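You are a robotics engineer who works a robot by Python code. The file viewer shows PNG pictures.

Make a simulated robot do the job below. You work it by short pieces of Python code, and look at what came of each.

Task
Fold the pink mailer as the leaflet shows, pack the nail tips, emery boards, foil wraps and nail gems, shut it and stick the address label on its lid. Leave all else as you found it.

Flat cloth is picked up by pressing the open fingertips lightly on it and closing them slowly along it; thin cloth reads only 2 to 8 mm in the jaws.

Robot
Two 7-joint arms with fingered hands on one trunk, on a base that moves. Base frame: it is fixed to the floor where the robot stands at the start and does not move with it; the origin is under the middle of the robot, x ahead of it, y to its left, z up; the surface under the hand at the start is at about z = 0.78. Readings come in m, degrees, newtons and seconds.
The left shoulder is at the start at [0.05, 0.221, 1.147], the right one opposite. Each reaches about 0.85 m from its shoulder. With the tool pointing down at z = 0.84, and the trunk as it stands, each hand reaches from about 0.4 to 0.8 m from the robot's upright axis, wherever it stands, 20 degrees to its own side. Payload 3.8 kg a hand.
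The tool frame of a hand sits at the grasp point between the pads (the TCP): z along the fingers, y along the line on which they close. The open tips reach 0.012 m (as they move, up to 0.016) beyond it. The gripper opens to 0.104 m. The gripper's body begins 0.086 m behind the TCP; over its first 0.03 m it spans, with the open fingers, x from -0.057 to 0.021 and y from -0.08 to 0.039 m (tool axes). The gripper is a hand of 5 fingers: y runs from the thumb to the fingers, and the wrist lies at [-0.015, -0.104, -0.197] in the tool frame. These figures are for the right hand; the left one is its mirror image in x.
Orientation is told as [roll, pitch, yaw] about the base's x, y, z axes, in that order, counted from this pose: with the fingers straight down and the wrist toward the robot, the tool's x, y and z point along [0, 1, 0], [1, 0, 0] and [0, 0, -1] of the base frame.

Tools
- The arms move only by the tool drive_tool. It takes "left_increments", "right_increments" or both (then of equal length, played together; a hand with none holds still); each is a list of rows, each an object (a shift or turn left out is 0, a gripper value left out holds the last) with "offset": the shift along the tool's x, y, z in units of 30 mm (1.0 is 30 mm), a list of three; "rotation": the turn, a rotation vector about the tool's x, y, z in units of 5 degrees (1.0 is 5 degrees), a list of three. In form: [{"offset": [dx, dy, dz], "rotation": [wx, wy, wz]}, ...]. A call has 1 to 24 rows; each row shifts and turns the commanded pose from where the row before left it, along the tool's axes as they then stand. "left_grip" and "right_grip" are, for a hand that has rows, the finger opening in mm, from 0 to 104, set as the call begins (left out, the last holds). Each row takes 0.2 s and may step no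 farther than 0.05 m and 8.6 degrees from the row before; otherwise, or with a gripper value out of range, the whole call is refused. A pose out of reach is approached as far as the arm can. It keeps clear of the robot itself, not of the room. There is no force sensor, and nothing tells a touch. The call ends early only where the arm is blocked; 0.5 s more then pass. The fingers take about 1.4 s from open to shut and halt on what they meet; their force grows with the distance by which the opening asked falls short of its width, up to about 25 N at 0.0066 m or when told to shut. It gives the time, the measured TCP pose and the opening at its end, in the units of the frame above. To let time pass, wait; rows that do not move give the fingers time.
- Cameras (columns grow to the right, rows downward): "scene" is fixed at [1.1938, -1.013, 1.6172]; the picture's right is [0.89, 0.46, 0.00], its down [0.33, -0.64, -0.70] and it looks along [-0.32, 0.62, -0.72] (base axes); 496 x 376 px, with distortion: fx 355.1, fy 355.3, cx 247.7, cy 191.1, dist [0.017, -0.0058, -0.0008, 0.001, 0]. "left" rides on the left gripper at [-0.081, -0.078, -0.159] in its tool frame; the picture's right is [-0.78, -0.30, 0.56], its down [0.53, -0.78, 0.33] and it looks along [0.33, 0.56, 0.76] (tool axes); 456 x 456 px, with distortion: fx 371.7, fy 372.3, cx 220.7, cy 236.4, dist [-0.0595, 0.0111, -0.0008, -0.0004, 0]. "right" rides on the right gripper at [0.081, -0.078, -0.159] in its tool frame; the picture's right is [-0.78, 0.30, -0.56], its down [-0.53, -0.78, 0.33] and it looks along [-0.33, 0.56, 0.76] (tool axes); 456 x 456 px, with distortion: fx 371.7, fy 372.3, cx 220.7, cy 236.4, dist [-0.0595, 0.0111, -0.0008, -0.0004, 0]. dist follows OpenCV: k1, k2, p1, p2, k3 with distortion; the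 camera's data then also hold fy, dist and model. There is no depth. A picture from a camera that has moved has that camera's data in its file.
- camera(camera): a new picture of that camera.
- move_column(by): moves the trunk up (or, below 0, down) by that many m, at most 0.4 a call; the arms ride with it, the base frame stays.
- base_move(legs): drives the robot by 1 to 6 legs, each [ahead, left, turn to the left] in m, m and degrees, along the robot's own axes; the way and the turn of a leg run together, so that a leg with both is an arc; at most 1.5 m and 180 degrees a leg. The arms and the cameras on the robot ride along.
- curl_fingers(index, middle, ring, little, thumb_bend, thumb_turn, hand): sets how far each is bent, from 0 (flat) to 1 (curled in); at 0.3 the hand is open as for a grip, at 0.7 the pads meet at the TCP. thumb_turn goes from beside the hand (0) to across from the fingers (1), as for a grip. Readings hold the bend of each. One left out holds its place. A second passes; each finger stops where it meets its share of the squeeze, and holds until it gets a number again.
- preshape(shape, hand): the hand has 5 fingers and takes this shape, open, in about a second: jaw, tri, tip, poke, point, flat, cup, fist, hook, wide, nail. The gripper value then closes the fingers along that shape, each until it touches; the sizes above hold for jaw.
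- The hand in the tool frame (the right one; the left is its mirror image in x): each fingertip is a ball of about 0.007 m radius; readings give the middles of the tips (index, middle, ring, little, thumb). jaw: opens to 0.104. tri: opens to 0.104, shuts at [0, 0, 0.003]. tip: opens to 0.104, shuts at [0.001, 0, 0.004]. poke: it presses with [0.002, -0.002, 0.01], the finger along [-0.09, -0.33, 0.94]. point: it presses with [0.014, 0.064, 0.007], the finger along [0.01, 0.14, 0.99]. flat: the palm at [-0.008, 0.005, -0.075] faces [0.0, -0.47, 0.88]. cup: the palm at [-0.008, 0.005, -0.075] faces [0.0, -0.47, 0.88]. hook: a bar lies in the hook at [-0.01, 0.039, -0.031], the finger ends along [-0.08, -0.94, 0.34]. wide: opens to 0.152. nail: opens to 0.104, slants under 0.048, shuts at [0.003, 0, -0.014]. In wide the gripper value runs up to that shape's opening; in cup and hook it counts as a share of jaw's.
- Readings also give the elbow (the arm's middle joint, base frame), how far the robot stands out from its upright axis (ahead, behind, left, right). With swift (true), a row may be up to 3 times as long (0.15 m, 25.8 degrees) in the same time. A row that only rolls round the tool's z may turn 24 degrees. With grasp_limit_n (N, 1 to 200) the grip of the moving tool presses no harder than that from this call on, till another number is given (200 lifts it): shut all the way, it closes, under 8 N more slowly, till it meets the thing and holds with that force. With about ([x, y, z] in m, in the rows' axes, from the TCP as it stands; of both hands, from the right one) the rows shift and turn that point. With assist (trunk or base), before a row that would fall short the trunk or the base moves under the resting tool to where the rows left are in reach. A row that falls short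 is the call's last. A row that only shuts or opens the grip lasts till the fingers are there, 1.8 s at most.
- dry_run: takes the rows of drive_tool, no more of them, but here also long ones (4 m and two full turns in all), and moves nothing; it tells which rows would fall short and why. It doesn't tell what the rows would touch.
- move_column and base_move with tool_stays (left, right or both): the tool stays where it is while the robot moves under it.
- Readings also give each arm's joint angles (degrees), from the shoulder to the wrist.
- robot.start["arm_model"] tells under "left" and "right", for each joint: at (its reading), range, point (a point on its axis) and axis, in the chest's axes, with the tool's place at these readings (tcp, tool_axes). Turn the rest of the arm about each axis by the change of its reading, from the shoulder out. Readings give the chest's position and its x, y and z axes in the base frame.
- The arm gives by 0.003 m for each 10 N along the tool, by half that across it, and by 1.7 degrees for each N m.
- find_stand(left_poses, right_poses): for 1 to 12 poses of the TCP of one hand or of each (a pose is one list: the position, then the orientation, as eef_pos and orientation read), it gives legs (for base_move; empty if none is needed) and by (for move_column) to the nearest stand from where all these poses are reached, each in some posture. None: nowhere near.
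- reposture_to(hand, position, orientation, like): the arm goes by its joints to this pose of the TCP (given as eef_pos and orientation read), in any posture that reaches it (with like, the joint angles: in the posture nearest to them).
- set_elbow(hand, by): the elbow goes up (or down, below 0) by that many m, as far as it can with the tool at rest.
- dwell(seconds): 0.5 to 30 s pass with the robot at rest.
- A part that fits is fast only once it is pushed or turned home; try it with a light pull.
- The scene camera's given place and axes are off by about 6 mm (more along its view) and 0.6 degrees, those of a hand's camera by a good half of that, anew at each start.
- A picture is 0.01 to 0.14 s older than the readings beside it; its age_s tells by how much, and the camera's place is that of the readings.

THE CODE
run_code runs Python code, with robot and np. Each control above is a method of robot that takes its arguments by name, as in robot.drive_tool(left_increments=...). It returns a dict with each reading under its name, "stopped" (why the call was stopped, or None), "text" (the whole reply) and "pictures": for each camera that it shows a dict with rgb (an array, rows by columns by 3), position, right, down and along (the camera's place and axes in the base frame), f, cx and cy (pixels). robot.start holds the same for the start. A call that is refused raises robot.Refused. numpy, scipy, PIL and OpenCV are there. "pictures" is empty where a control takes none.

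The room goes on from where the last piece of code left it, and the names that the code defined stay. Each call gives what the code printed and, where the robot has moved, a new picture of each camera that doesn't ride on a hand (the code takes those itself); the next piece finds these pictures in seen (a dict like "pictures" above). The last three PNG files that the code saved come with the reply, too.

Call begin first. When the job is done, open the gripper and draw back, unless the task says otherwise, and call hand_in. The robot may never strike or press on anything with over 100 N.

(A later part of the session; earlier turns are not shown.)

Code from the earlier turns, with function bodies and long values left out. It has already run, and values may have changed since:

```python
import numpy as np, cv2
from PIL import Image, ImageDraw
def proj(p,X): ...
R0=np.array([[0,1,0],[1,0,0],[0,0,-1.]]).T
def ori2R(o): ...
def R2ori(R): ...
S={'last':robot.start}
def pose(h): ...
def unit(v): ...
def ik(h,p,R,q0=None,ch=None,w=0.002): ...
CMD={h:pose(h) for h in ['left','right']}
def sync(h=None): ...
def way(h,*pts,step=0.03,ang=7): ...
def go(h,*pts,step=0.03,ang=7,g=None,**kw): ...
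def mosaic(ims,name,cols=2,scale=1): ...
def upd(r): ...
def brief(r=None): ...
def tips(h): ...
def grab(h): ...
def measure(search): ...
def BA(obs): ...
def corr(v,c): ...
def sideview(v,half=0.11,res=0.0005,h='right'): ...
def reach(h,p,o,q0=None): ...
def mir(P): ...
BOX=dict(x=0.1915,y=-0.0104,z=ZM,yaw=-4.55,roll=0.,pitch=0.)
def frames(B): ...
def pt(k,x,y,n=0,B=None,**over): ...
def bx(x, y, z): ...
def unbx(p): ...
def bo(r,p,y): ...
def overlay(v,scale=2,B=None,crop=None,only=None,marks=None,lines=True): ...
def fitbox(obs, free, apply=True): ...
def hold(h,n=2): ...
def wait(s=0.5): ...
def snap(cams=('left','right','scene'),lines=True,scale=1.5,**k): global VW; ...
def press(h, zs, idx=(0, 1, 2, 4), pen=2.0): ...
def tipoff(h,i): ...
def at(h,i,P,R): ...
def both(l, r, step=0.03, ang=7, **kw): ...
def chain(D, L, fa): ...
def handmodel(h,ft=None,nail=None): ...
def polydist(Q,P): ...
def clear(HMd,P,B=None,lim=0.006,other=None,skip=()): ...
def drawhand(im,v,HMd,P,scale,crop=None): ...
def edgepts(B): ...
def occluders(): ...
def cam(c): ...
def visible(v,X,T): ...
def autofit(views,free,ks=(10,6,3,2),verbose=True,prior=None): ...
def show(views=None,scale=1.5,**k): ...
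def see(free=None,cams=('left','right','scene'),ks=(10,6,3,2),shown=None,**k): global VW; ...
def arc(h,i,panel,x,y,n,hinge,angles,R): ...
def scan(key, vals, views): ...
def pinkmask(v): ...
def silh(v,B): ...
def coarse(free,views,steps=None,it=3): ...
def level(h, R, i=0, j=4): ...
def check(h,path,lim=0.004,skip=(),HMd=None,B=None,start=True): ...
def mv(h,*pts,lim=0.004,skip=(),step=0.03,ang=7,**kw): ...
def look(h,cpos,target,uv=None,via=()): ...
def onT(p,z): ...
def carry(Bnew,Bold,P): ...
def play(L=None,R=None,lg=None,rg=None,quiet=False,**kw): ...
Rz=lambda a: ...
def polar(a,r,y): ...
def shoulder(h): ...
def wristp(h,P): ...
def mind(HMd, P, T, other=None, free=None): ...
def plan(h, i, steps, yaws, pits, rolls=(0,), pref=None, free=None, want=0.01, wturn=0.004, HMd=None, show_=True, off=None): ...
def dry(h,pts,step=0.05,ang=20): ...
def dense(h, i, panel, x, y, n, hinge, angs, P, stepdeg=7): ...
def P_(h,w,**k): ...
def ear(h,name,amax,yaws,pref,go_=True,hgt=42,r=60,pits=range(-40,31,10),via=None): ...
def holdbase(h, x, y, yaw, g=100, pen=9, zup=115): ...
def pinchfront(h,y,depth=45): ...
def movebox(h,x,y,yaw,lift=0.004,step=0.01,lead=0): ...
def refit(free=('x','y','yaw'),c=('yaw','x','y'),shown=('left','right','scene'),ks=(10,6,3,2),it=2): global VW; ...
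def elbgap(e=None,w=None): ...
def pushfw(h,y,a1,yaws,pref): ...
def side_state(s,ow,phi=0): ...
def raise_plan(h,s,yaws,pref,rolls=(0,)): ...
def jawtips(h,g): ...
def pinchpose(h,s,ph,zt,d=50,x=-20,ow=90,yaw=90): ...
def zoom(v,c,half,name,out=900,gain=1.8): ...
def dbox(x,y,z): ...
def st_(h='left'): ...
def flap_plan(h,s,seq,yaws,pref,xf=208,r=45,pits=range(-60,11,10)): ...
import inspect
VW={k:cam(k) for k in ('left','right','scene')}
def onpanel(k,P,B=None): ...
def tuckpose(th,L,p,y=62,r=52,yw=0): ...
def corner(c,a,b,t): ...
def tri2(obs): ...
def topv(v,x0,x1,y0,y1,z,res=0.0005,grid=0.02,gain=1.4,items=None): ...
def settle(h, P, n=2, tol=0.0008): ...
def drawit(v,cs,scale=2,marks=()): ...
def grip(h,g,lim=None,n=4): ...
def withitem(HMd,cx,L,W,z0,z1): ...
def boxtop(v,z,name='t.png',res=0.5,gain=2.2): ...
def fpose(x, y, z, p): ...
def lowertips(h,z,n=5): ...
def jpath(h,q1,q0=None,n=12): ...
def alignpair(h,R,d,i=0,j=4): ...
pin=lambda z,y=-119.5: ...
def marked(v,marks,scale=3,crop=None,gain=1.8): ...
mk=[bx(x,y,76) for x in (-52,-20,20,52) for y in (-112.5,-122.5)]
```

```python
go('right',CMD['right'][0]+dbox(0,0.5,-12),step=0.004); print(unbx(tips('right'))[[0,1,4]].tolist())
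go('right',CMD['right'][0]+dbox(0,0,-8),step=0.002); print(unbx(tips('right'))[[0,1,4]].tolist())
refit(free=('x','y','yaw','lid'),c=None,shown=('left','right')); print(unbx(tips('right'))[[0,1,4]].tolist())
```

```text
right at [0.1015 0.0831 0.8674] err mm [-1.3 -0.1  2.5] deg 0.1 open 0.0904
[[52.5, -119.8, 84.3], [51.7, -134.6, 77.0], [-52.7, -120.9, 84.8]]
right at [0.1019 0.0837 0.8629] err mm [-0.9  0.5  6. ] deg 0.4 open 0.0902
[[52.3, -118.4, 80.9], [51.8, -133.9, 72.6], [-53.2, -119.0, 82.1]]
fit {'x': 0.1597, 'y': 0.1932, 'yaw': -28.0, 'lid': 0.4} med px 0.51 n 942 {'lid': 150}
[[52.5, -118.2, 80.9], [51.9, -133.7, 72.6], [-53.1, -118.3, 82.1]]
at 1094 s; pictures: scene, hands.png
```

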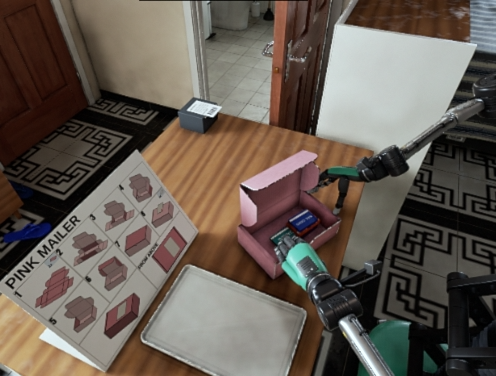

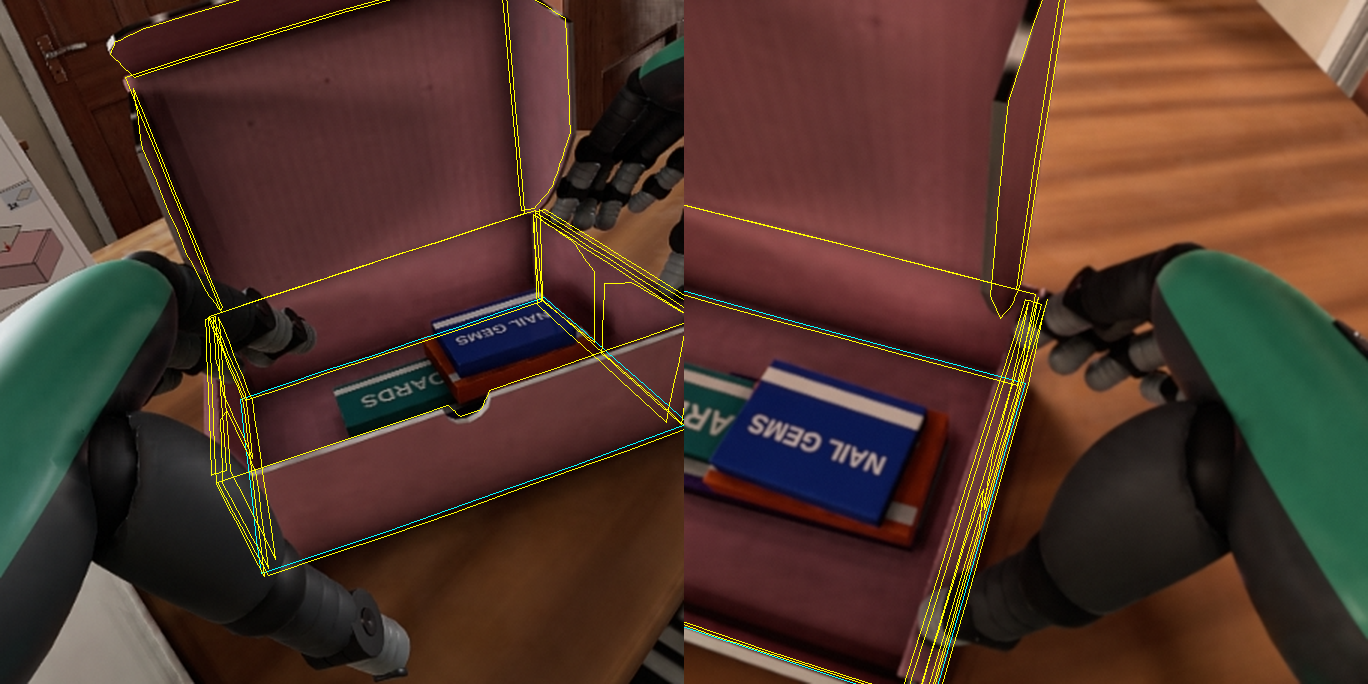

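```python
go('right',CMD['right'][0]+dbox(0,-1.5,-3),step=0.002); print(unbx(tips('right'))[[0,1,4]].tolist())
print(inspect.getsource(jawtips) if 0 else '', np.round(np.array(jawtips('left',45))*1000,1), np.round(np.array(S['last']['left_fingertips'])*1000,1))
YL=-5
def lidpose(L,p,g,xf=274,n=-8.5,bw=None):
    ft=np.array(jawtips('left',g)); R=bo(0,p,0); F=pt('lid',xf,YL+2,n,lid=L,**({} if bw is None else {'bw':bw}))
    return (F-R@((ft[0]+ft[1])/2),R)
oth=(handmodel('right'),pose('right')); HLo=handmodel('left'); q=None
LS=[(-5,-5),(0,-5),(15,-12),(30,-20),(45,-30),(55,-36)]
for L,p in LS:
    P=lidpose(L,p,97); q,e,a,pts=ik('left',*P,q0=q)
    print(L,unbx(P[0]),np.round(q),round(e,3),clear(HLo,P,dict(BOX,lid=max(L,0)),lim=0.02,other=oth))
```

```text
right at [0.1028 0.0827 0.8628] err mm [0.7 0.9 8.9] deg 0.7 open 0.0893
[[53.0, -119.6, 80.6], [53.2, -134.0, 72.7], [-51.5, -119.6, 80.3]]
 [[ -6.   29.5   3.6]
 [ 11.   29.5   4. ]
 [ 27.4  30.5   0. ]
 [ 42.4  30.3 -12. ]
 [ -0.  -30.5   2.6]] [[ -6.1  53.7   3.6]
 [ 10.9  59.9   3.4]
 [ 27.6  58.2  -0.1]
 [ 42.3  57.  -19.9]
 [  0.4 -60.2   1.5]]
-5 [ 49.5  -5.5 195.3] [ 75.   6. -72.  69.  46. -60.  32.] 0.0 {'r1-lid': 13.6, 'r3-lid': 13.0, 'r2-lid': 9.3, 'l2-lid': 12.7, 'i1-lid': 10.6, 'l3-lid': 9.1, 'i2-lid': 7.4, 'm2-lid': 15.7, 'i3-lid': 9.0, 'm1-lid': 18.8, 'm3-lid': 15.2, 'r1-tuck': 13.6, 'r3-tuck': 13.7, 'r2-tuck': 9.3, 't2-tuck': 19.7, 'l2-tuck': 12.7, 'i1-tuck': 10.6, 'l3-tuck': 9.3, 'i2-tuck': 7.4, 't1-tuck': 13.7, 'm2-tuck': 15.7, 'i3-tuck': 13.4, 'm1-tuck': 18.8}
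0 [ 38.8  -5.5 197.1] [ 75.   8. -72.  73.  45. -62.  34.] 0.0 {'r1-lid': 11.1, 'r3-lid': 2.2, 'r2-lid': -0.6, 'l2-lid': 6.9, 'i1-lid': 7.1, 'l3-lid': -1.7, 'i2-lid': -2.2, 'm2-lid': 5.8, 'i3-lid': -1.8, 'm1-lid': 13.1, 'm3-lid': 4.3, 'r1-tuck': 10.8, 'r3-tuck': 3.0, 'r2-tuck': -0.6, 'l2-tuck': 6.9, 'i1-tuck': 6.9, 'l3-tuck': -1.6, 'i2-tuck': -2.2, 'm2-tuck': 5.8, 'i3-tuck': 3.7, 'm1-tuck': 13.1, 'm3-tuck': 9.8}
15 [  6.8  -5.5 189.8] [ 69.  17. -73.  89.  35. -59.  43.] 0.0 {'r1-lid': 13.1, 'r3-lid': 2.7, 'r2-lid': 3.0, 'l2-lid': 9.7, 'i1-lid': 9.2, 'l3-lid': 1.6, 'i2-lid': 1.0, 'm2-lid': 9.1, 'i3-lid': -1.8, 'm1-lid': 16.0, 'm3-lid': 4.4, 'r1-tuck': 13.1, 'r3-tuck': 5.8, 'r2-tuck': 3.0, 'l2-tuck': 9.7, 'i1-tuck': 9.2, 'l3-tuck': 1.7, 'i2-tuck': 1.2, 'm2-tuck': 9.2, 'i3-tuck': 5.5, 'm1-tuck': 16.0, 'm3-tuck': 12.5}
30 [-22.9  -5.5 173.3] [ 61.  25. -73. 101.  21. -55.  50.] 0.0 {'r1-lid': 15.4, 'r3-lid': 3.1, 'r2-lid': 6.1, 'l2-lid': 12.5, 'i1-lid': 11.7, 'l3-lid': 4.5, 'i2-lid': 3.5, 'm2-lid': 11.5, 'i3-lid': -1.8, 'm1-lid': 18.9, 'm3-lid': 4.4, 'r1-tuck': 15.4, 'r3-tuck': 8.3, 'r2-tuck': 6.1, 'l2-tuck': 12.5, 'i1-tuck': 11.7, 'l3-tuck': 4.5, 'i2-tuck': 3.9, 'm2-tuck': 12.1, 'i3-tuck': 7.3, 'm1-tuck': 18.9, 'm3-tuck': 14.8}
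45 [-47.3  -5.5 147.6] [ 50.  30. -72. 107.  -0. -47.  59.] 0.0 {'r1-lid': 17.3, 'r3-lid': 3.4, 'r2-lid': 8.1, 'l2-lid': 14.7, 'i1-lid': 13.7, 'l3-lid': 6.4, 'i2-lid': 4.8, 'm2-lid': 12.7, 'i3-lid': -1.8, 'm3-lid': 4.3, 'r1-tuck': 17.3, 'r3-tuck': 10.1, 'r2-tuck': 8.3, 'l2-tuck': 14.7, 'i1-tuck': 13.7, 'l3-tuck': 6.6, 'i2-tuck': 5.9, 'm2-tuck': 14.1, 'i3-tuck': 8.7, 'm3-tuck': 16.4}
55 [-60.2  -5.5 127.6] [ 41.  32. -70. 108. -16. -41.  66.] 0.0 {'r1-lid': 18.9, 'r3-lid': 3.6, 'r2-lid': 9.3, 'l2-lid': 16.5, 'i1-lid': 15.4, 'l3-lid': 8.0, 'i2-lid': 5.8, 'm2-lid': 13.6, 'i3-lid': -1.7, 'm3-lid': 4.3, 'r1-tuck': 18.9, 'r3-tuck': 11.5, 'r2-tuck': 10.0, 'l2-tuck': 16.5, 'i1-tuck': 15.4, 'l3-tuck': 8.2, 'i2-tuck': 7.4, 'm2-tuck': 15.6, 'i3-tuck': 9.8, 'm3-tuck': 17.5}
at 1096 s; pictures: scene
```

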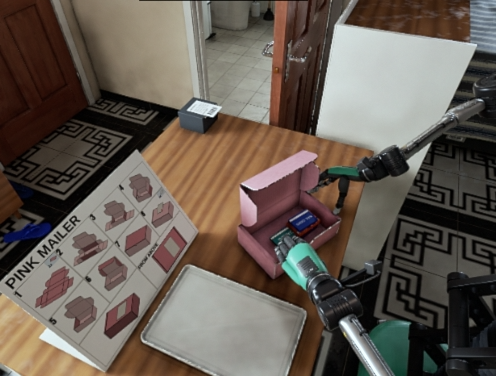

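```python
grip('left',90,None,3)
P0_=lidpose(-6,-5,90); upP=(P0_[0]+[0,0,0.075],P0_[1])
via=[(bx(-110,60,200),bo(0,-15,0)),(bx(-70,20,285),bo(0,-8,0)),upP]
assert dry('left',via+[lidpose(L,p,90) for L,p in LS])
mv('left',*via,quiet=True); wait(0.5); sync('left'); print(S['last']['left_joint angles'])
mv('left',P0_,step=0.015)
go('left',*[lidpose(L,p,90) for L,p in ((0,-5),(8,-9),(15,-12),(22,-16),(30,-20),(38,-25),(45,-30))],step=0.008,ang=3); wait(0.5)
BOX.update(lid=45,bw=90)
refit(free=('x','y','yaw','bw','lid','tuck','flL','flR'),c=('lid',))
print(onpanel('lid',tips('left')),unbx(tips('right'))[[0,4]].tolist())
```

```text
open 0.0899
dry: every row is in reach
[75.6, 1.9, -58.9, 68.3, 42.1, -71.2, 25.8]
left at [0.2063 0.1632 0.9742] err mm [ 0.5  0.7 -1.7] deg 0.2 open 0.0899
left at [0.1184 0.2098 0.9311] err mm [0.3 0.6 1. ] deg 0.2 open 0.0887
fit {'x': 0.1595, 'y': 0.1948, 'yaw': -27.9, 'bw': 89.0, 'lid': 41.1, 'tuck': 78.1, 'flL': 92.1, 'flR': 89.9} med px 0.53 n 625 {'bw': 5, 'lid': 111, 'tuck': 76, 'flL': 30, 'flR': 56}
[[273.  -11.8  -5.9]
 [272.6   3.8  -6.4]
 [276.7  21.   -8.2]
 [292.7  35.8 -10.7]
 [291.8  -6.9  96.1]] [[54.3, -123.9, 77.4], [-49.4, -122.6, 78.0]]
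at 1110 s; pictures: scene, hands.png, sc.png
```

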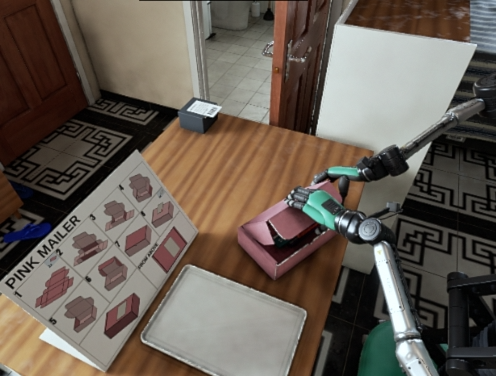

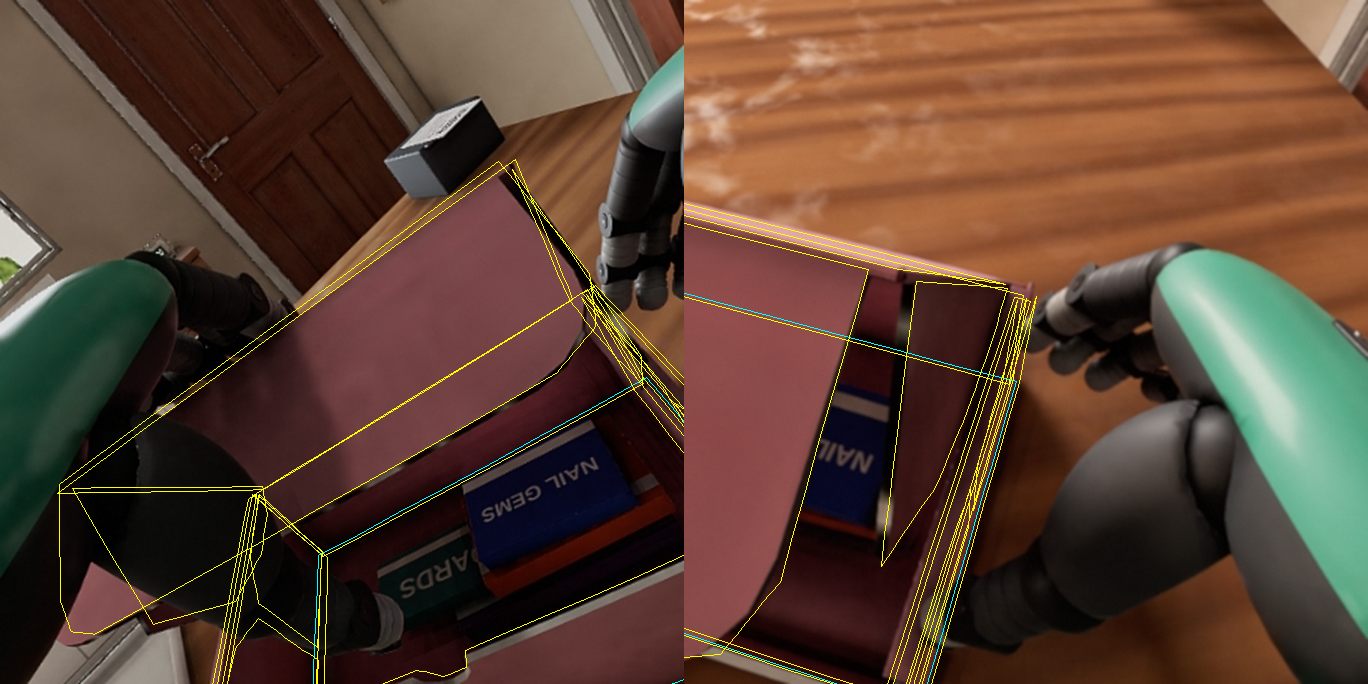

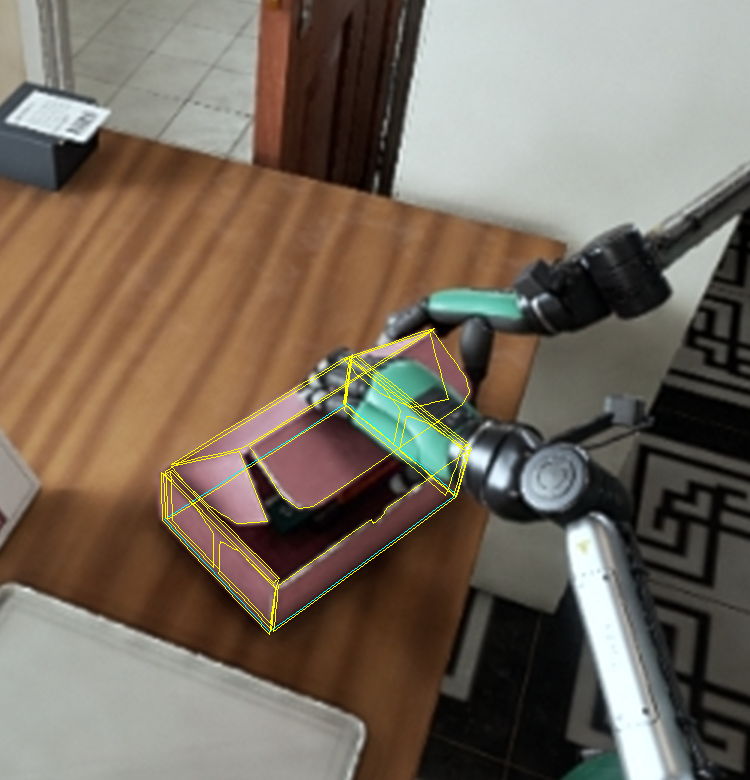

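```python
print(np.round((pose('right')[0]-CMD['right'][0])*1000,1), unbx(tips('right')))
mk=[bx(x,y,76) for x in (-52,-20,20,52) for y in (-112.5,-122.5)]
mosaic([marked(VW['right'],mk,4,(110,180,280,456)),marked(VW['left'],mk,5,(330,130,456,340))],'z.png')
```

```text
[-0.  -1.8  5.9] [[  54.3 -123.9   77.4]
 [  54.3 -138.3   67.7]
 [  53.3 -153.5   63.5]
 [  51.2 -175.1   70.7]
 [ -49.4 -122.6   78. ]]
at 1110 s; pictures: z.png
```

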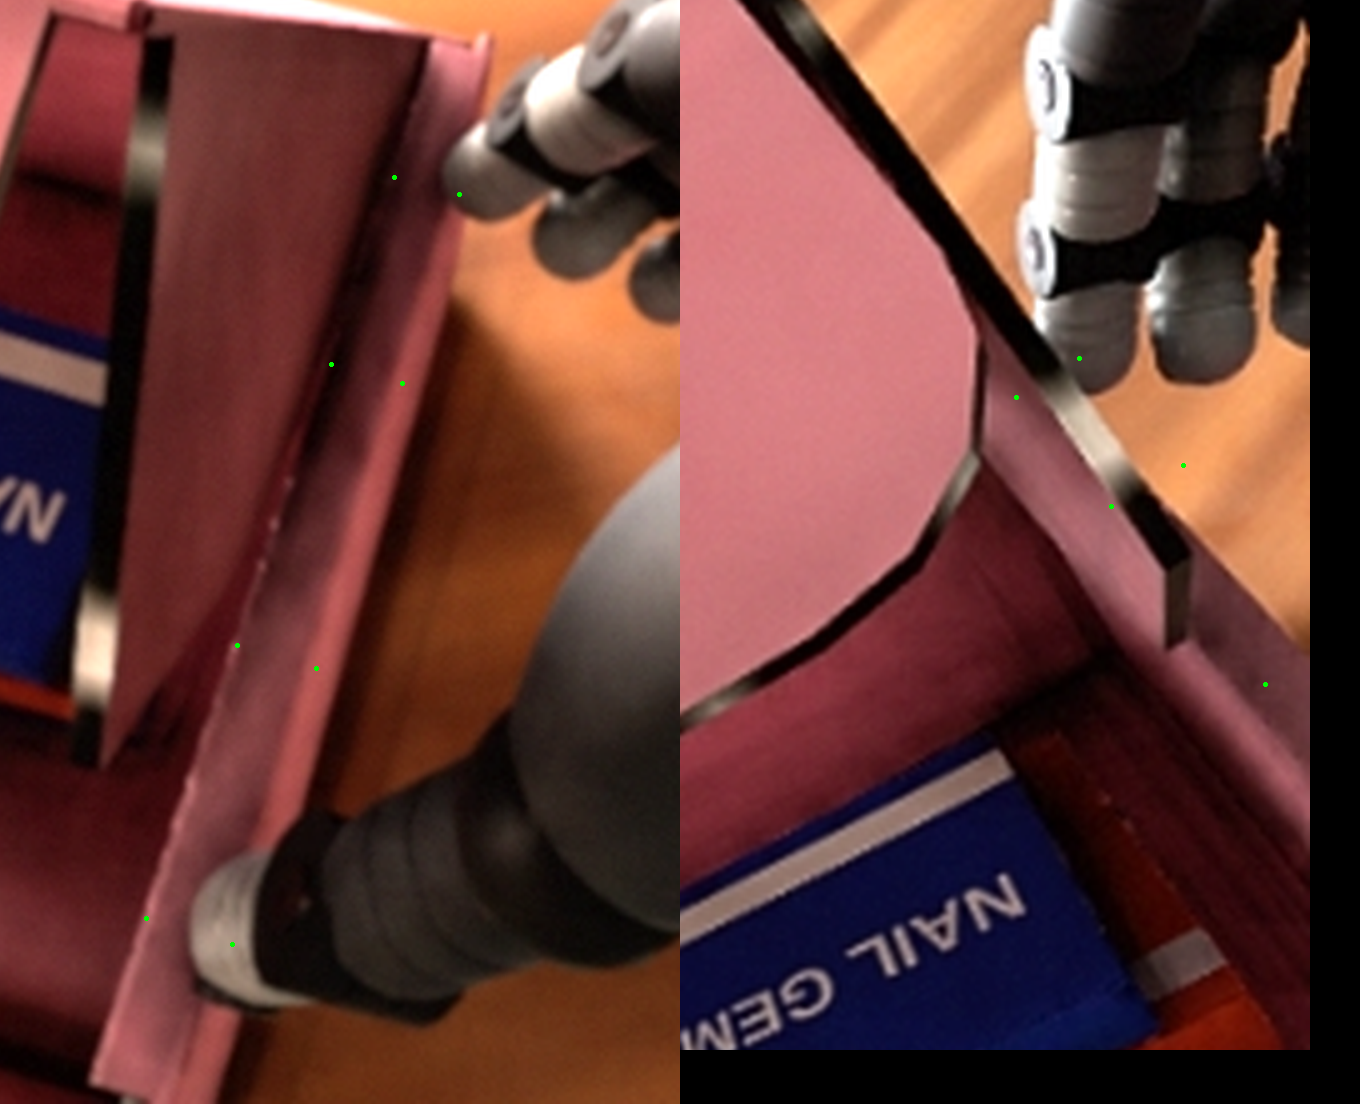

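```python
keep=dict(BOX)
autofit(list(VW.values()),['x','y','z','yaw','roll','pitch','bw','fw','lid','tuck','owR'],ks=(5,3,2))
print(unbx(tips('right'))[[0,4]].tolist()); BOX.update(keep)
wait(2); print(unbx(tips('right'))[[0,4]].tolist(),np.round((pose('right')[0]-CMD['right'][0])*1000,1))
```

```text
fit {'x': 0.1592, 'y': 0.1947, 'z': 0.7833, 'yaw': -27.8, 'roll': -0.1, 'pitch': 0.3, 'bw': 89.4, 'fw': 88.2, 'lid': 41.3, 'tuck': 77.9, 'owR': 91.7} med px 0.48 n 628 {'bw': 4, 'fw': 54, 'lid': 112, 'tuck': 77, 'owR': 21}
[[54.3, -123.7, 77.4], [-49.4, -122.2, 78.0]]
[[54.3, -123.9, 77.4], [-49.4, -122.6, 78.0]] [-0.  -1.8  5.9]
at 1112 s; pictures: scene
```

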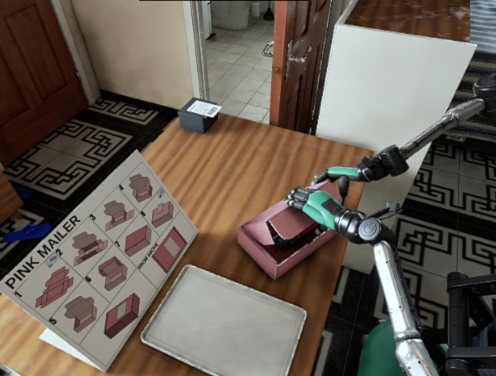

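```python
def clamp(L,th,r=44,xf=272,sq=0,bw=None):
    B=dict(BOX,lid=L,tuck=th)
    if bw: B['bw']=bw
    F=pt('lid',xf,YL+2,-5.5,B=B); T=pt('tuck',298.5+r,YL,-7,B=B); d=unbx(F)-unbx(T); g=np.hypot(d[0],d[2])-15-sq
    ft=np.array(jawtips('left',g)); f=(ft[0]+ft[1])/2; u=f-ft[4]
    p=-np.degrees(np.arctan2(d[2],d[0]))-np.degrees(np.arctan2(u[2],u[1])); R=bo(0,p,0)
    return (F-R@f,R),g,p,B
q=None
for L,th in ((50,78),(54,78),(55,90),(57,100),(61,103),(65,104),(70,103)):
    P,g,p,B=clamp(L,th); q,e,a,pts=ik('left',*P,q0=q)
    print(L,th,'g %.1f p %.1f'%(g,p),'tip',unbx(pt('tuck',365,0,-1.5,B=B))[[0,2]],np.round(q),round(e,3),clear(handmodel('left',jawtips('left',g)),P,B,lim=0.012,other=oth,skip=('lid',)))
```

```text
50 78 g 48.4 p -8.1 tip [-88.6 133.5] [ 55.  20. -63.  98.  29. -67.  37.] 0.0 {'t3-tuck': -1.9}
54 78 g 48.5 p -12.1 tip [-92.3 121.7] [ 52.  22. -63. 102.  24. -63.  39.] 0.0 {'t3-tuck': -1.8}
55 90 g 44.8 p -21.1 tip [-83.  109.2] [ 46.  25. -63. 105.  12. -55.  44.] 0.0 {'l3-tuck': 11.7, 't3-tuck': -1.8}
57 100 g 41.3 p -30.0 tip [-74.1  97.7] [ 39.  26. -61. 106.  -1. -46.  49.] 0.0 {'l3-tuck': 9.9, 't3-tuck': -1.8}
61 103 g 40.2 p -36.2 tip [-72.   85.9] [ 32.  26. -59. 106. -13. -38.  53.] 0.0 {'l3-tuck': 9.4, 't3-tuck': -1.9}
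65 104 g 39.8 p -40.8 tip [-71.3  75.1] [ 26.  25. -56. 105. -23. -32.  58.] 0.0 {'l3-tuck': 9.3, 't3-tuck': -1.8}
70 103 g 40.2 p -45.1 tip [-72.   62.3] [ 19.  23. -51. 102. -35. -25.  62.] 0.0 {'t3-fw': 2.6, 'l3-tuck': 9.4, 't3-tuck': -1.8}
at 1112 s; pictures: none, as the robot has not moved
```

```python
go('left',lidpose(46,-22,90,272,-5.5),lidpose(51,-13,90,272,-5.5),step=0.008,ang=3,quiet=True)
for g in (82,74,66,58,52):
    go('left',lidpose(52,-12,g,272,-5.5),g=g,quiet=True)
wait(0.5); BOX.update(lid=52)
refit(free=('x','y','yaw','bw','lid','tuck'),c=None)
print(S['last']['left_opening'],onpanel('lid',tips('left'))[:3].tolist(),onpanel('tuck',tips('left')[4]),unbx(tips('right'))[[0,4]].tolist())
```

```text
fit {'x': 0.1585, 'y': 0.198, 'yaw': -26.6, 'bw': 90.0, 'lid': 52.2, 'tuck': 84.7} med px 0.50 n 640 {'bw': 31, 'lid': 112, 'tuck': 87}
0.0452 [[269.8, -12.4, -7.0], [269.1, 4.3, -9.2], [275.2, 22.4, -8.2]] [335.5  -5.6  -6.6] [[53.8, -125.7, 77.8], [-50.8, -122.7, 78.9]]
at 1118 s; pictures: scene, hands.png, sc.png
```

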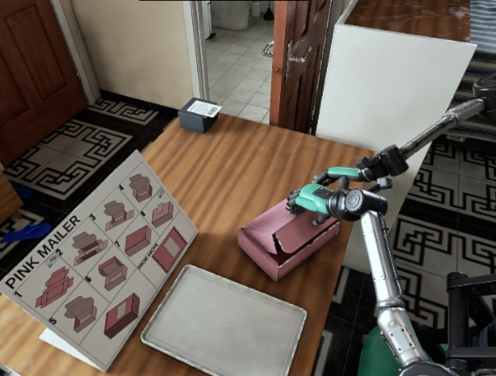

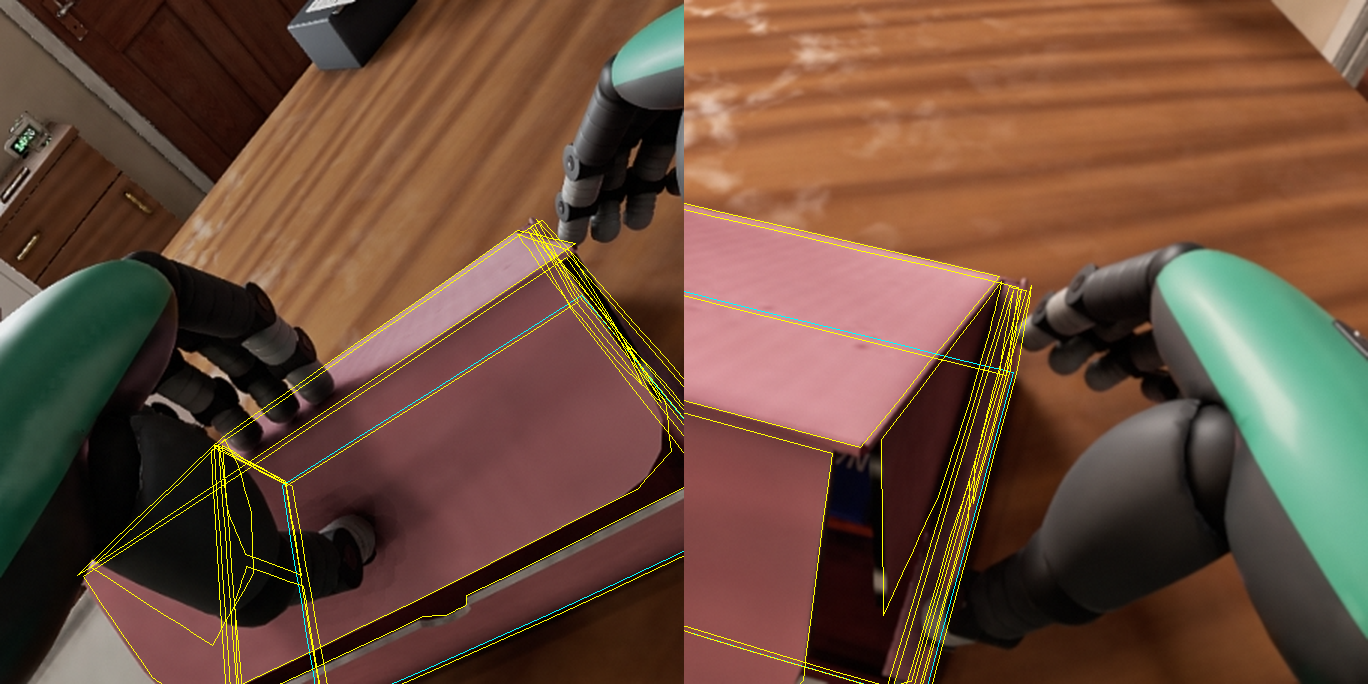

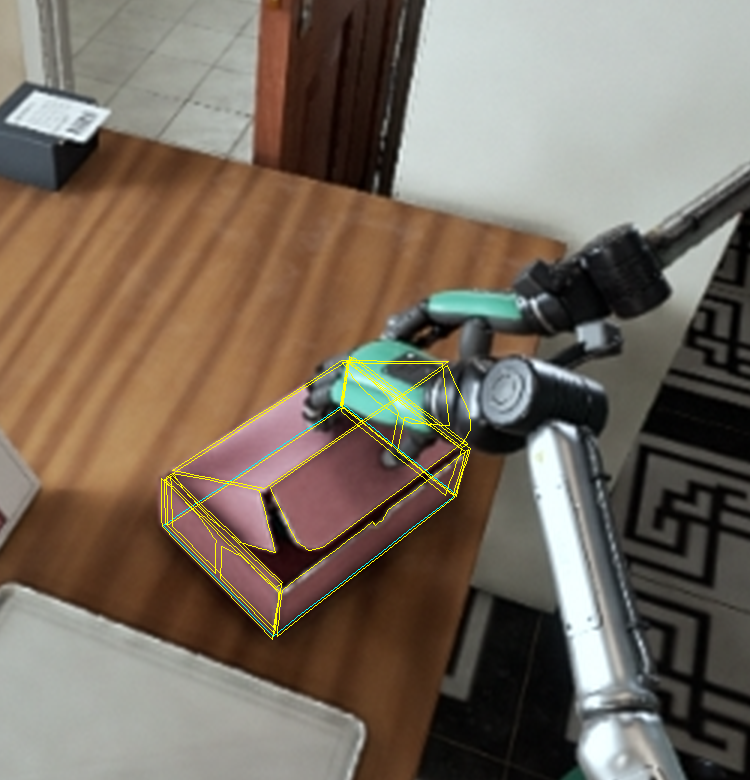

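```python
print(np.round(np.array(S['last']['left_fingertips'])*1000,1))
for L,th in ((54,92),(56,100)):
    P,g,p,B=clamp(L,th,r=42,xf=270); print(round(g,1),round(p,1))
    go('left',P,step=0.004,ang=2.5,g=float(g)+2,quiet=True)
wait(0.5); BOX.update(lid=56,tuck=98)
refit(free=('x','y','yaw','bw','fw','lid','tuck'),c=None)
def status():
    print('open',S['last']['left_opening'],'fingers',onpanel('lid',tips('left'))[:3].tolist(),'thumb',onpanel('tuck',tips('left')[4]),'pin',unbx(tips('right'))[[0,4]].tolist())
    print('tuck tip outer',unbx(pt('tuck',365,0,-1.5))[[0,2]],'fw top inner',unbx(pt('fw',-149.5,0,1.5))[[0,2]],'thumb',unbx(tips('left')[4]))
status()
```

```text
[[ -6.4  29.7   4.5]
 [ 10.3  31.5   3.5]
 [ 28.3  26.4  -0.6]
 [ 42.1  27.5 -12.8]
 [ -0.9 -28.4   2.9]]
43.6 -19.7
40.7 -26.9
fit {'x': 0.1666, 'y': 0.195, 'yaw': -28.6, 'bw': 87.1, 'fw': 89.8, 'lid': 62.5, 'tuck': 82.8} med px 0.50 n 639 {'bw': 67, 'fw': 57, 'lid': 123, 'tuck': 81}
open 0.0422 fingers [[278.9, -11.9, -8.9], [279.5, 5.0, -7.8], [282.4, 22.6, -9.9]] thumb [338.4  -5.9  -6.9] pin [[49.2, -126.1, 73.6], [-55.2, -128.3, 73.8]]
tuck tip outer [-90.   98.1] fw top inner [-74.7  75. ] thumb [-78.   -5.9 122.5]
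at 1122 s; pictures: scene, hands.png, sc.png
```

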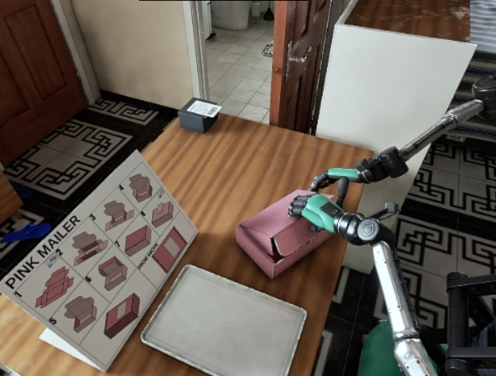

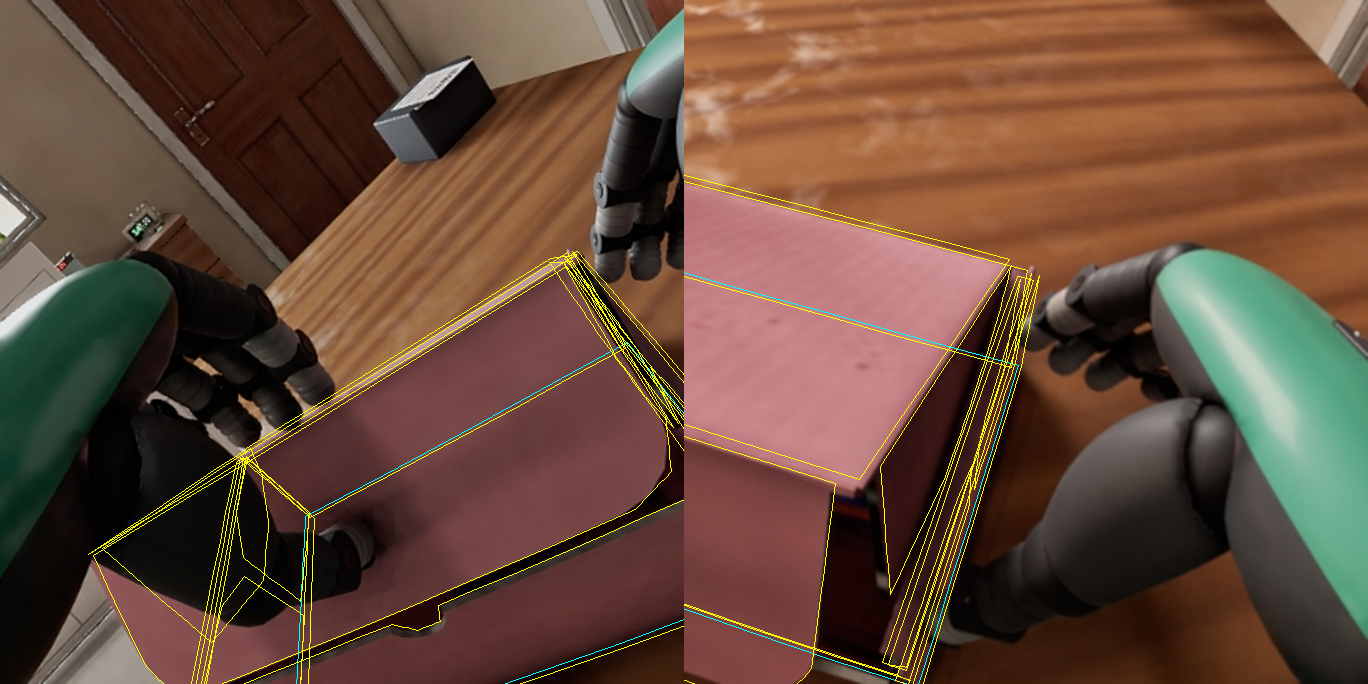

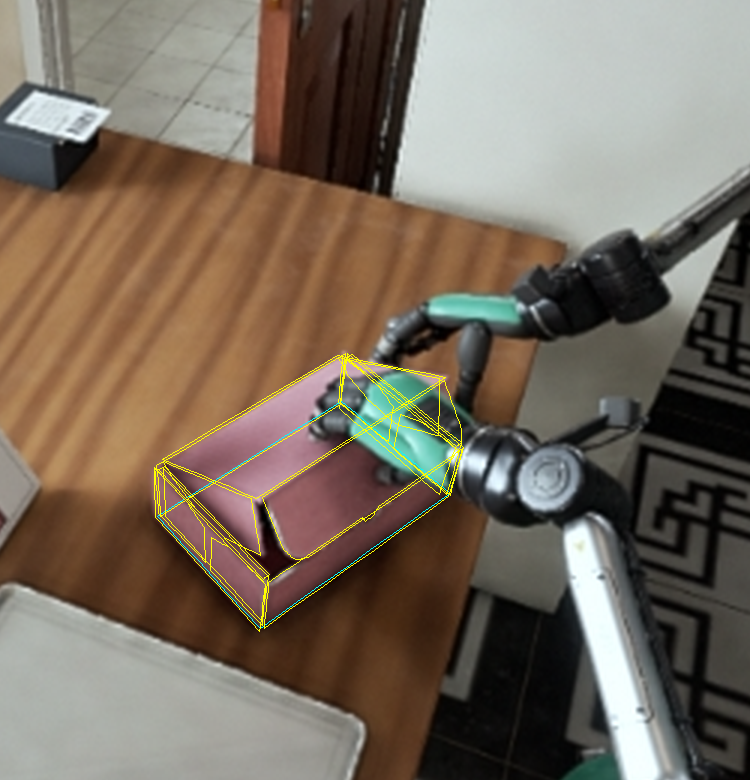

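```python
go('right',CMD['right'][0]+dbox(0,-15,8),CMD['right'][0]+dbox(0,-50,50),step=0.01,quiet=True)
grip('right',0,10,6)
keepL=pose('left')
r=upd(robot.move_column(by=-0.06,tool_stays='both')); print(r['stopped'],np.round((pose('left')[0]-keepL[0])*1000,1)); sync()
refit(free=('x','y','yaw','bw','fw','lid','tuck'),c=None,shown=('left','scene')); status(); brief()
HR=handmodel('right'); othL=(handmodel('left'),pose('left'))
for yw in (75,90,100):
  for p in (0,-15):
    for ro in (0,-10):
        R=bo(0,0,yw)@R0.T@ori2R([ro,0,0])@R0.T@ori2R([0,p,0]); P=at('right',0,bx(88,-15,48),R); q,e,a,pts=ik('right',*P)
        print(yw,p,ro,np.round(q),round(e,3),round(elbgap(pts[3],wristp('right',P)),3),clear(HR,P,lim=0.006,other=othL))
```

```text
open 0.0
None [0.  0.5 0.1]
fit {'x': 0.1683, 'y': 0.1946, 'yaw': -28.2, 'bw': 87.7, 'fw': 90.8, 'lid': 62.2, 'tuck': 81.6} med px 0.50 n 636 {'bw': 64, 'fw': 26, 'lid': 119, 'tuck': 77}
open 0.0438 fingers [[279.9, -11.7, -8.9], [280.4, 5.2, -7.9], [283.0, 22.8, -10.0]] thumb [339.1  -6.2  -8.1] pin [[-2.0, -173.6, 124.2], [-10.7, -180.3, 123.3]]
tuck tip outer [-92.  98.] fw top inner [-73.5  75. ] thumb [-81.1  -6.2 122.4]
t 1129.8 stopped None base [-0.405  0.258  2.3  ] chest [-0.398  0.256  1.163]
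  left [0.1156 0.2162 0.9191] [ -0.1 -26.7 -26.7] open 0.0438 q [51.0, 28.6, -62.7, 115.1, 8.7, -59.1, 49.0] elb [-0.177  0.604  0.974]
  right [0.0773 0.0388 0.9056] [ 30.    1.5 -31.2] open 0.0 q [64.5, 82.6, -73.6, 133.6, 34.9, -56.3, 111.1] elb [-0.279 -0.247  1.133]
75 0 0 [ 70.  35. -66.  69.  78. -53. -19.] 0.0 0.161 {'t3-bw': -1.5, 't2-bw': -3.6, 'i1-bw': 5.8, 'i2-bw': 1.3, 'i3-bw': 1.2, 't3-lid': 2.4, 'i1-lid': 5.8, 't2-lid': -3.6, 'i2-lid': 1.6}
75 0 -10 [ 75.  39. -78.  77.  69. -46.  -8.] 0.0 0.147 {'t3-bw': -4.5, 't2-bw': -7.5, 'i1-bw': 1.2, 'i2-bw': -2.7, 'i3-bw': 0.1, 't3-lid': 0.1, 't2-lid': -6.8, 'i1-lid': 1.2, 't1-lid': 4.5, 'i2-lid': -2.6}
75 -15 0 [ 60.  42. -60.  77.  84. -38. -27.] 0.0 0.13 {'t3-bw': -2.2, 't2-bw': -7.6, 't1-bw': 0.8, 'i2-bw': -0.1, 'i3-bw': 1.2, 'i3-lid': 5.9, 't1-lid': -1.5, 't2-lid': -7.6, 'i2-lid': -0.1}
75 -15 -10 [ 72.  47. -81.  83.  74. -26. -12.] 0.0 0.113 {'t3-bw': -4.2, 't2-bw': -10.2, 'i1-bw': 3.9, 't1-bw': 2.6, 'i2-bw': -4.9, 'i3-bw': -1.3, 't3-lid': 5.8, 't2-lid': -10.1, 'i1-lid': 2.8, 't1-lid': -5.0, 'i2-lid': -4.9, 'cam-lid': 3.0, 'i3-lid': 4.7, 'cam-tuck': 3.7, 'cam-flR': 4.7}
90 0 0 [ 69.  29. -59.  58.  86. -61. -44.] 0.0 0.186 {'t3-bw': 4.3, 't2-bw': 2.8, 'i1-bw': 2.6, 'i2-bw': -2.3, 'i3-bw': -0.1, 'i1-lid': 2.6, 't2-lid': 2.8, 'i2-lid': -2.2}
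90 0 -10 [ 69.  36. -66.  71.  79. -52. -37.] 0.0 0.159 {'t3-bw': 1.3, 't2-bw': -2.0, 'i1-bw': -0.1, 'i2-bw': -6.7, 'i3-bw': -2.5, 't3-lid': 4.0, 't2-lid': -2.0, 'i1-lid': -1.5, 'i2-lid': -6.4, 'i3-lid': 5.9}
90 -15 0 [ 57.  32. -45.  63.  92. -55. -55.] 0.0 0.168 {'t3-bw': 4.6, 't2-bw': 1.8, 't1-bw': 4.7, 'i2-bw': -2.0, 'i3-bw': -0.2, 't2-lid': 1.8, 'i1-lid': 5.9, 't1-lid': 4.7, 'i2-lid': -2.0, 'i3-lid': 5.0}
90 -15 -10 [ 57.  38. -52.  73.  89. -45. -53.] 0.0 0.144 {'t3-bw': 2.6, 't2-bw': -3.0, 'i1-bw': 3.7, 't1-bw': 1.2, 'i2-bw': -6.8, 'i3-bw': -2.9, 't2-lid': -3.0, 'i1-lid': 1.5, 't1-lid': 0.8, 'i2-lid': -6.8, 'i3-lid': 4.0}
100 0 0 [ 69.  24. -52.  49.  86. -69. -59.] 0.0 0.211 {'i3-bw': -1.8, 'i1-bw': 1.2, 'i2-bw': -4.8, 'i3-lid': 5.9, 'i1-lid': 0.9, 'i2-lid': -4.7}
100 0 -10 [ 68.  32. -60.  64.  84. -58. -54.] 0.0 0.174 {'t3-bw': 5.0, 't2-bw': 2.3, 'i1-bw': 0.4, 'i2-bw': -9.1, 'i3-bw': -4.1, 'i3-lid': 5.4, 'i1-lid': -3.2, 't2-lid': 2.3, 'i2-lid': -8.0}
100 -15 0 [ 61.  26. -40.  51.  94. -67. -70.] 0.0 0.197 {'i3-bw': -1.2, 'i1-bw': 5.5, 'i2-bw': -3.2, 'i3-lid': 4.5, 'i1-lid': 5.1, 'i2-lid': -3.2}
100 -15 -10 [  94.   38. -115.   64.  -20.   34.   87.] 0.0 0.149 {'t2-bw': 3.4, 'i1-bw': 3.9, 't1-bw': 5.2, 'i2-bw': -7.7, 'i3-bw': -3.8, 't2-lid': 3.4, 'i1-lid': 0.7, 't1-lid': 5.2, 'i2-lid': -7.7, 'i3-lid': 3.7}
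at 1130 s; pictures: scene, hands.png, sc.png
```

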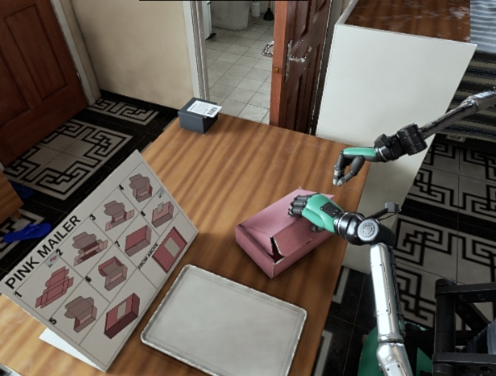

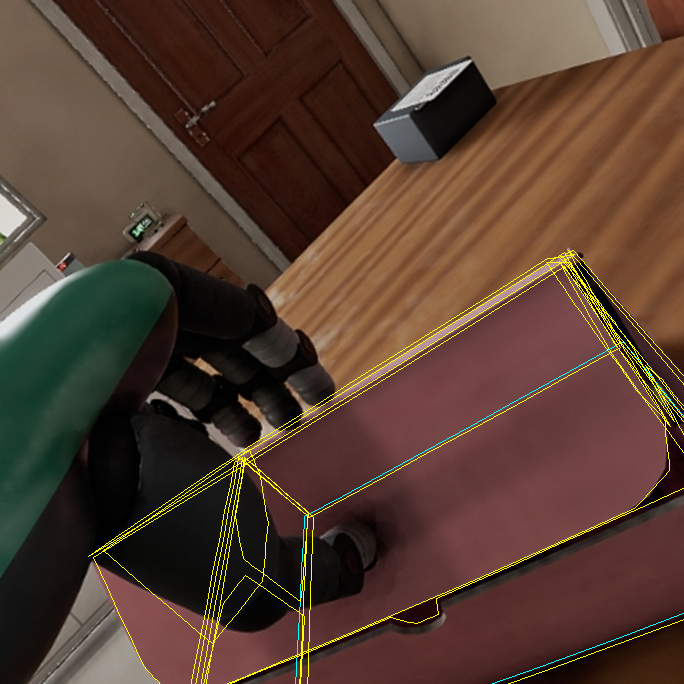

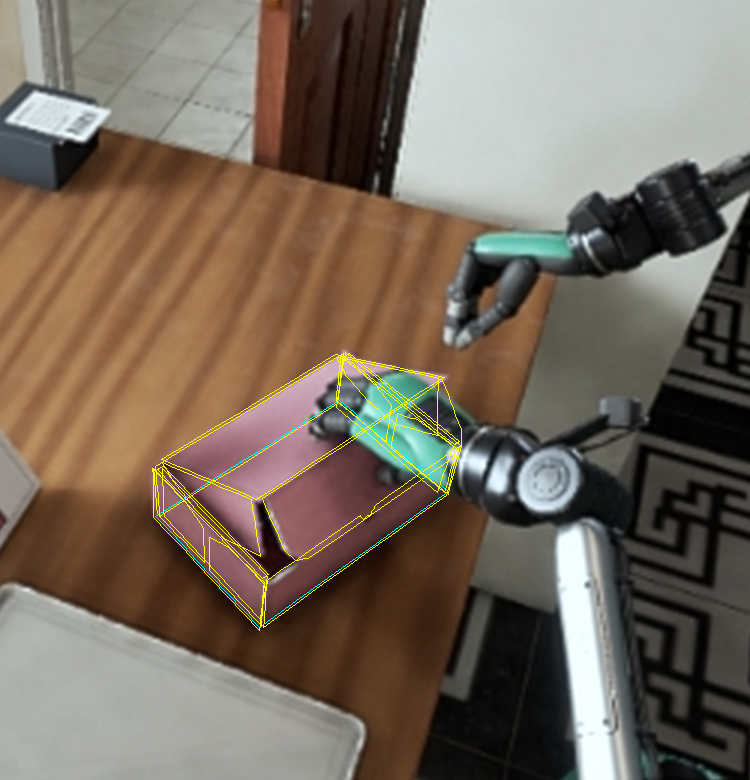

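```python
grip('right',70,200,5); HR=handmodel('right')
Rb=alignpair('right',bo(0,0,90)@R0.T@ori2R([7,0,0]),unit(dbox(0,1000,0)))
mid=(tipoff('right',0)+tipoff('right',4))/2
stop=lambda x,y=-15,z=48:(bx(x,y,z)-Rb@mid,Rb)
print(R2ori(Rb),clear(HR,stop(87),lim=0.006,other=othL))
path=[(bx(40,-200,130),bo(15,0,50)),stop(110,-170,120),stop(105,-15,110),stop(100)]
print(check('right',way('right',*path),lim=0.008)); dry('right',path+[stop(85)])
q=None
for P in path: q,e,a,pts=ik('right',*P,q0=q); print(np.round(q),round(e,3),round(elbgap(pts[3],wristp('right',P)),3))
```

```text
open 0.07
[ 6.994   0.1671 57.616 ] {'t3-bw': -1.7, 'i3-bw': 0.2, 't2-bw': -2.2, 'i2-bw': 0.4, 't3-lid': 1.1, 't2-lid': -2.1, 'i2-lid': 1.1}
{}
dry: every row is in reach
[ 64.  78. -63. 108.  91. -48.  10.] 0.0 0.066
[ 72.  53. -60.  70. 103. -71. -45.] 0.0 0.088
[ 80.  27. -65.  49.  97. -67. -41.] 0.0 0.198
[ 75.  25. -66.  45.  97. -62. -46.] 0.0 0.208
at 1132 s; pictures: scene
```

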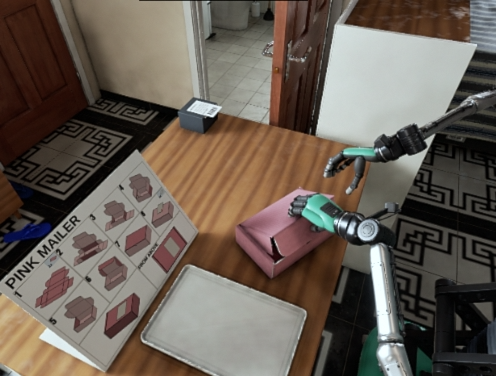

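```python
for P in path: mv('right',P,step=0.02,quiet=True); print(S['last']['right_joint angles'],round(elbgap(),3))
wait(0.5); sync('right'); print(settle('right',stop(95)[0]))
go('right',CMD['right'][0]+dbox(-7,0,0),step=0.003)
refit(free=('x','y','yaw','bw','fw','lid','tuck'),c=None); status()
```

```text
[69.7, 78.3, -69.4, 107.7, 91.6, -46.8, 10.4] 0.065
[74.9, 53.3, -64.6, 69.5, 105.8, -69.5, -45.4] 0.087
[81.7, 27.4, -68.5, 48.3, 99.0, -66.3, -41.0] 0.197
[76.7, 25.6, -69.8, 45.1, 99.9, -61.0, -45.5] 0.21
[ 0.2  0.2 -0.6]
right at [0.2426 0.1368 0.8323] err mm [-1.3 -1.1 -0.2] deg 0.0 open 0.07
fit {'x': 0.1705, 'y': 0.194, 'yaw': -28.5, 'bw': 87.1, 'fw': 89.7, 'lid': 63.6, 'tuck': 78.0} med px 0.45 n 487 {'bw': 67, 'fw': 21, 'lid': 108, 'tuck': 67}
open 0.0434 fingers [[281.2, -12.7, -9.2], [281.5, 4.8, -9.1], [284.6, 21.8, -10.2]] thumb [340.6  -8.3  -8.4] pin [[86.6, 26.2, 48.3], [87.0, -58.5, 48.7]]
tuck tip outer [-94.6  98.6] fw top inner [-74.8  75. ] thumb [-83.7  -8.3 121.5]
at 1144 s; pictures: scene, hands.png, sc.png
```

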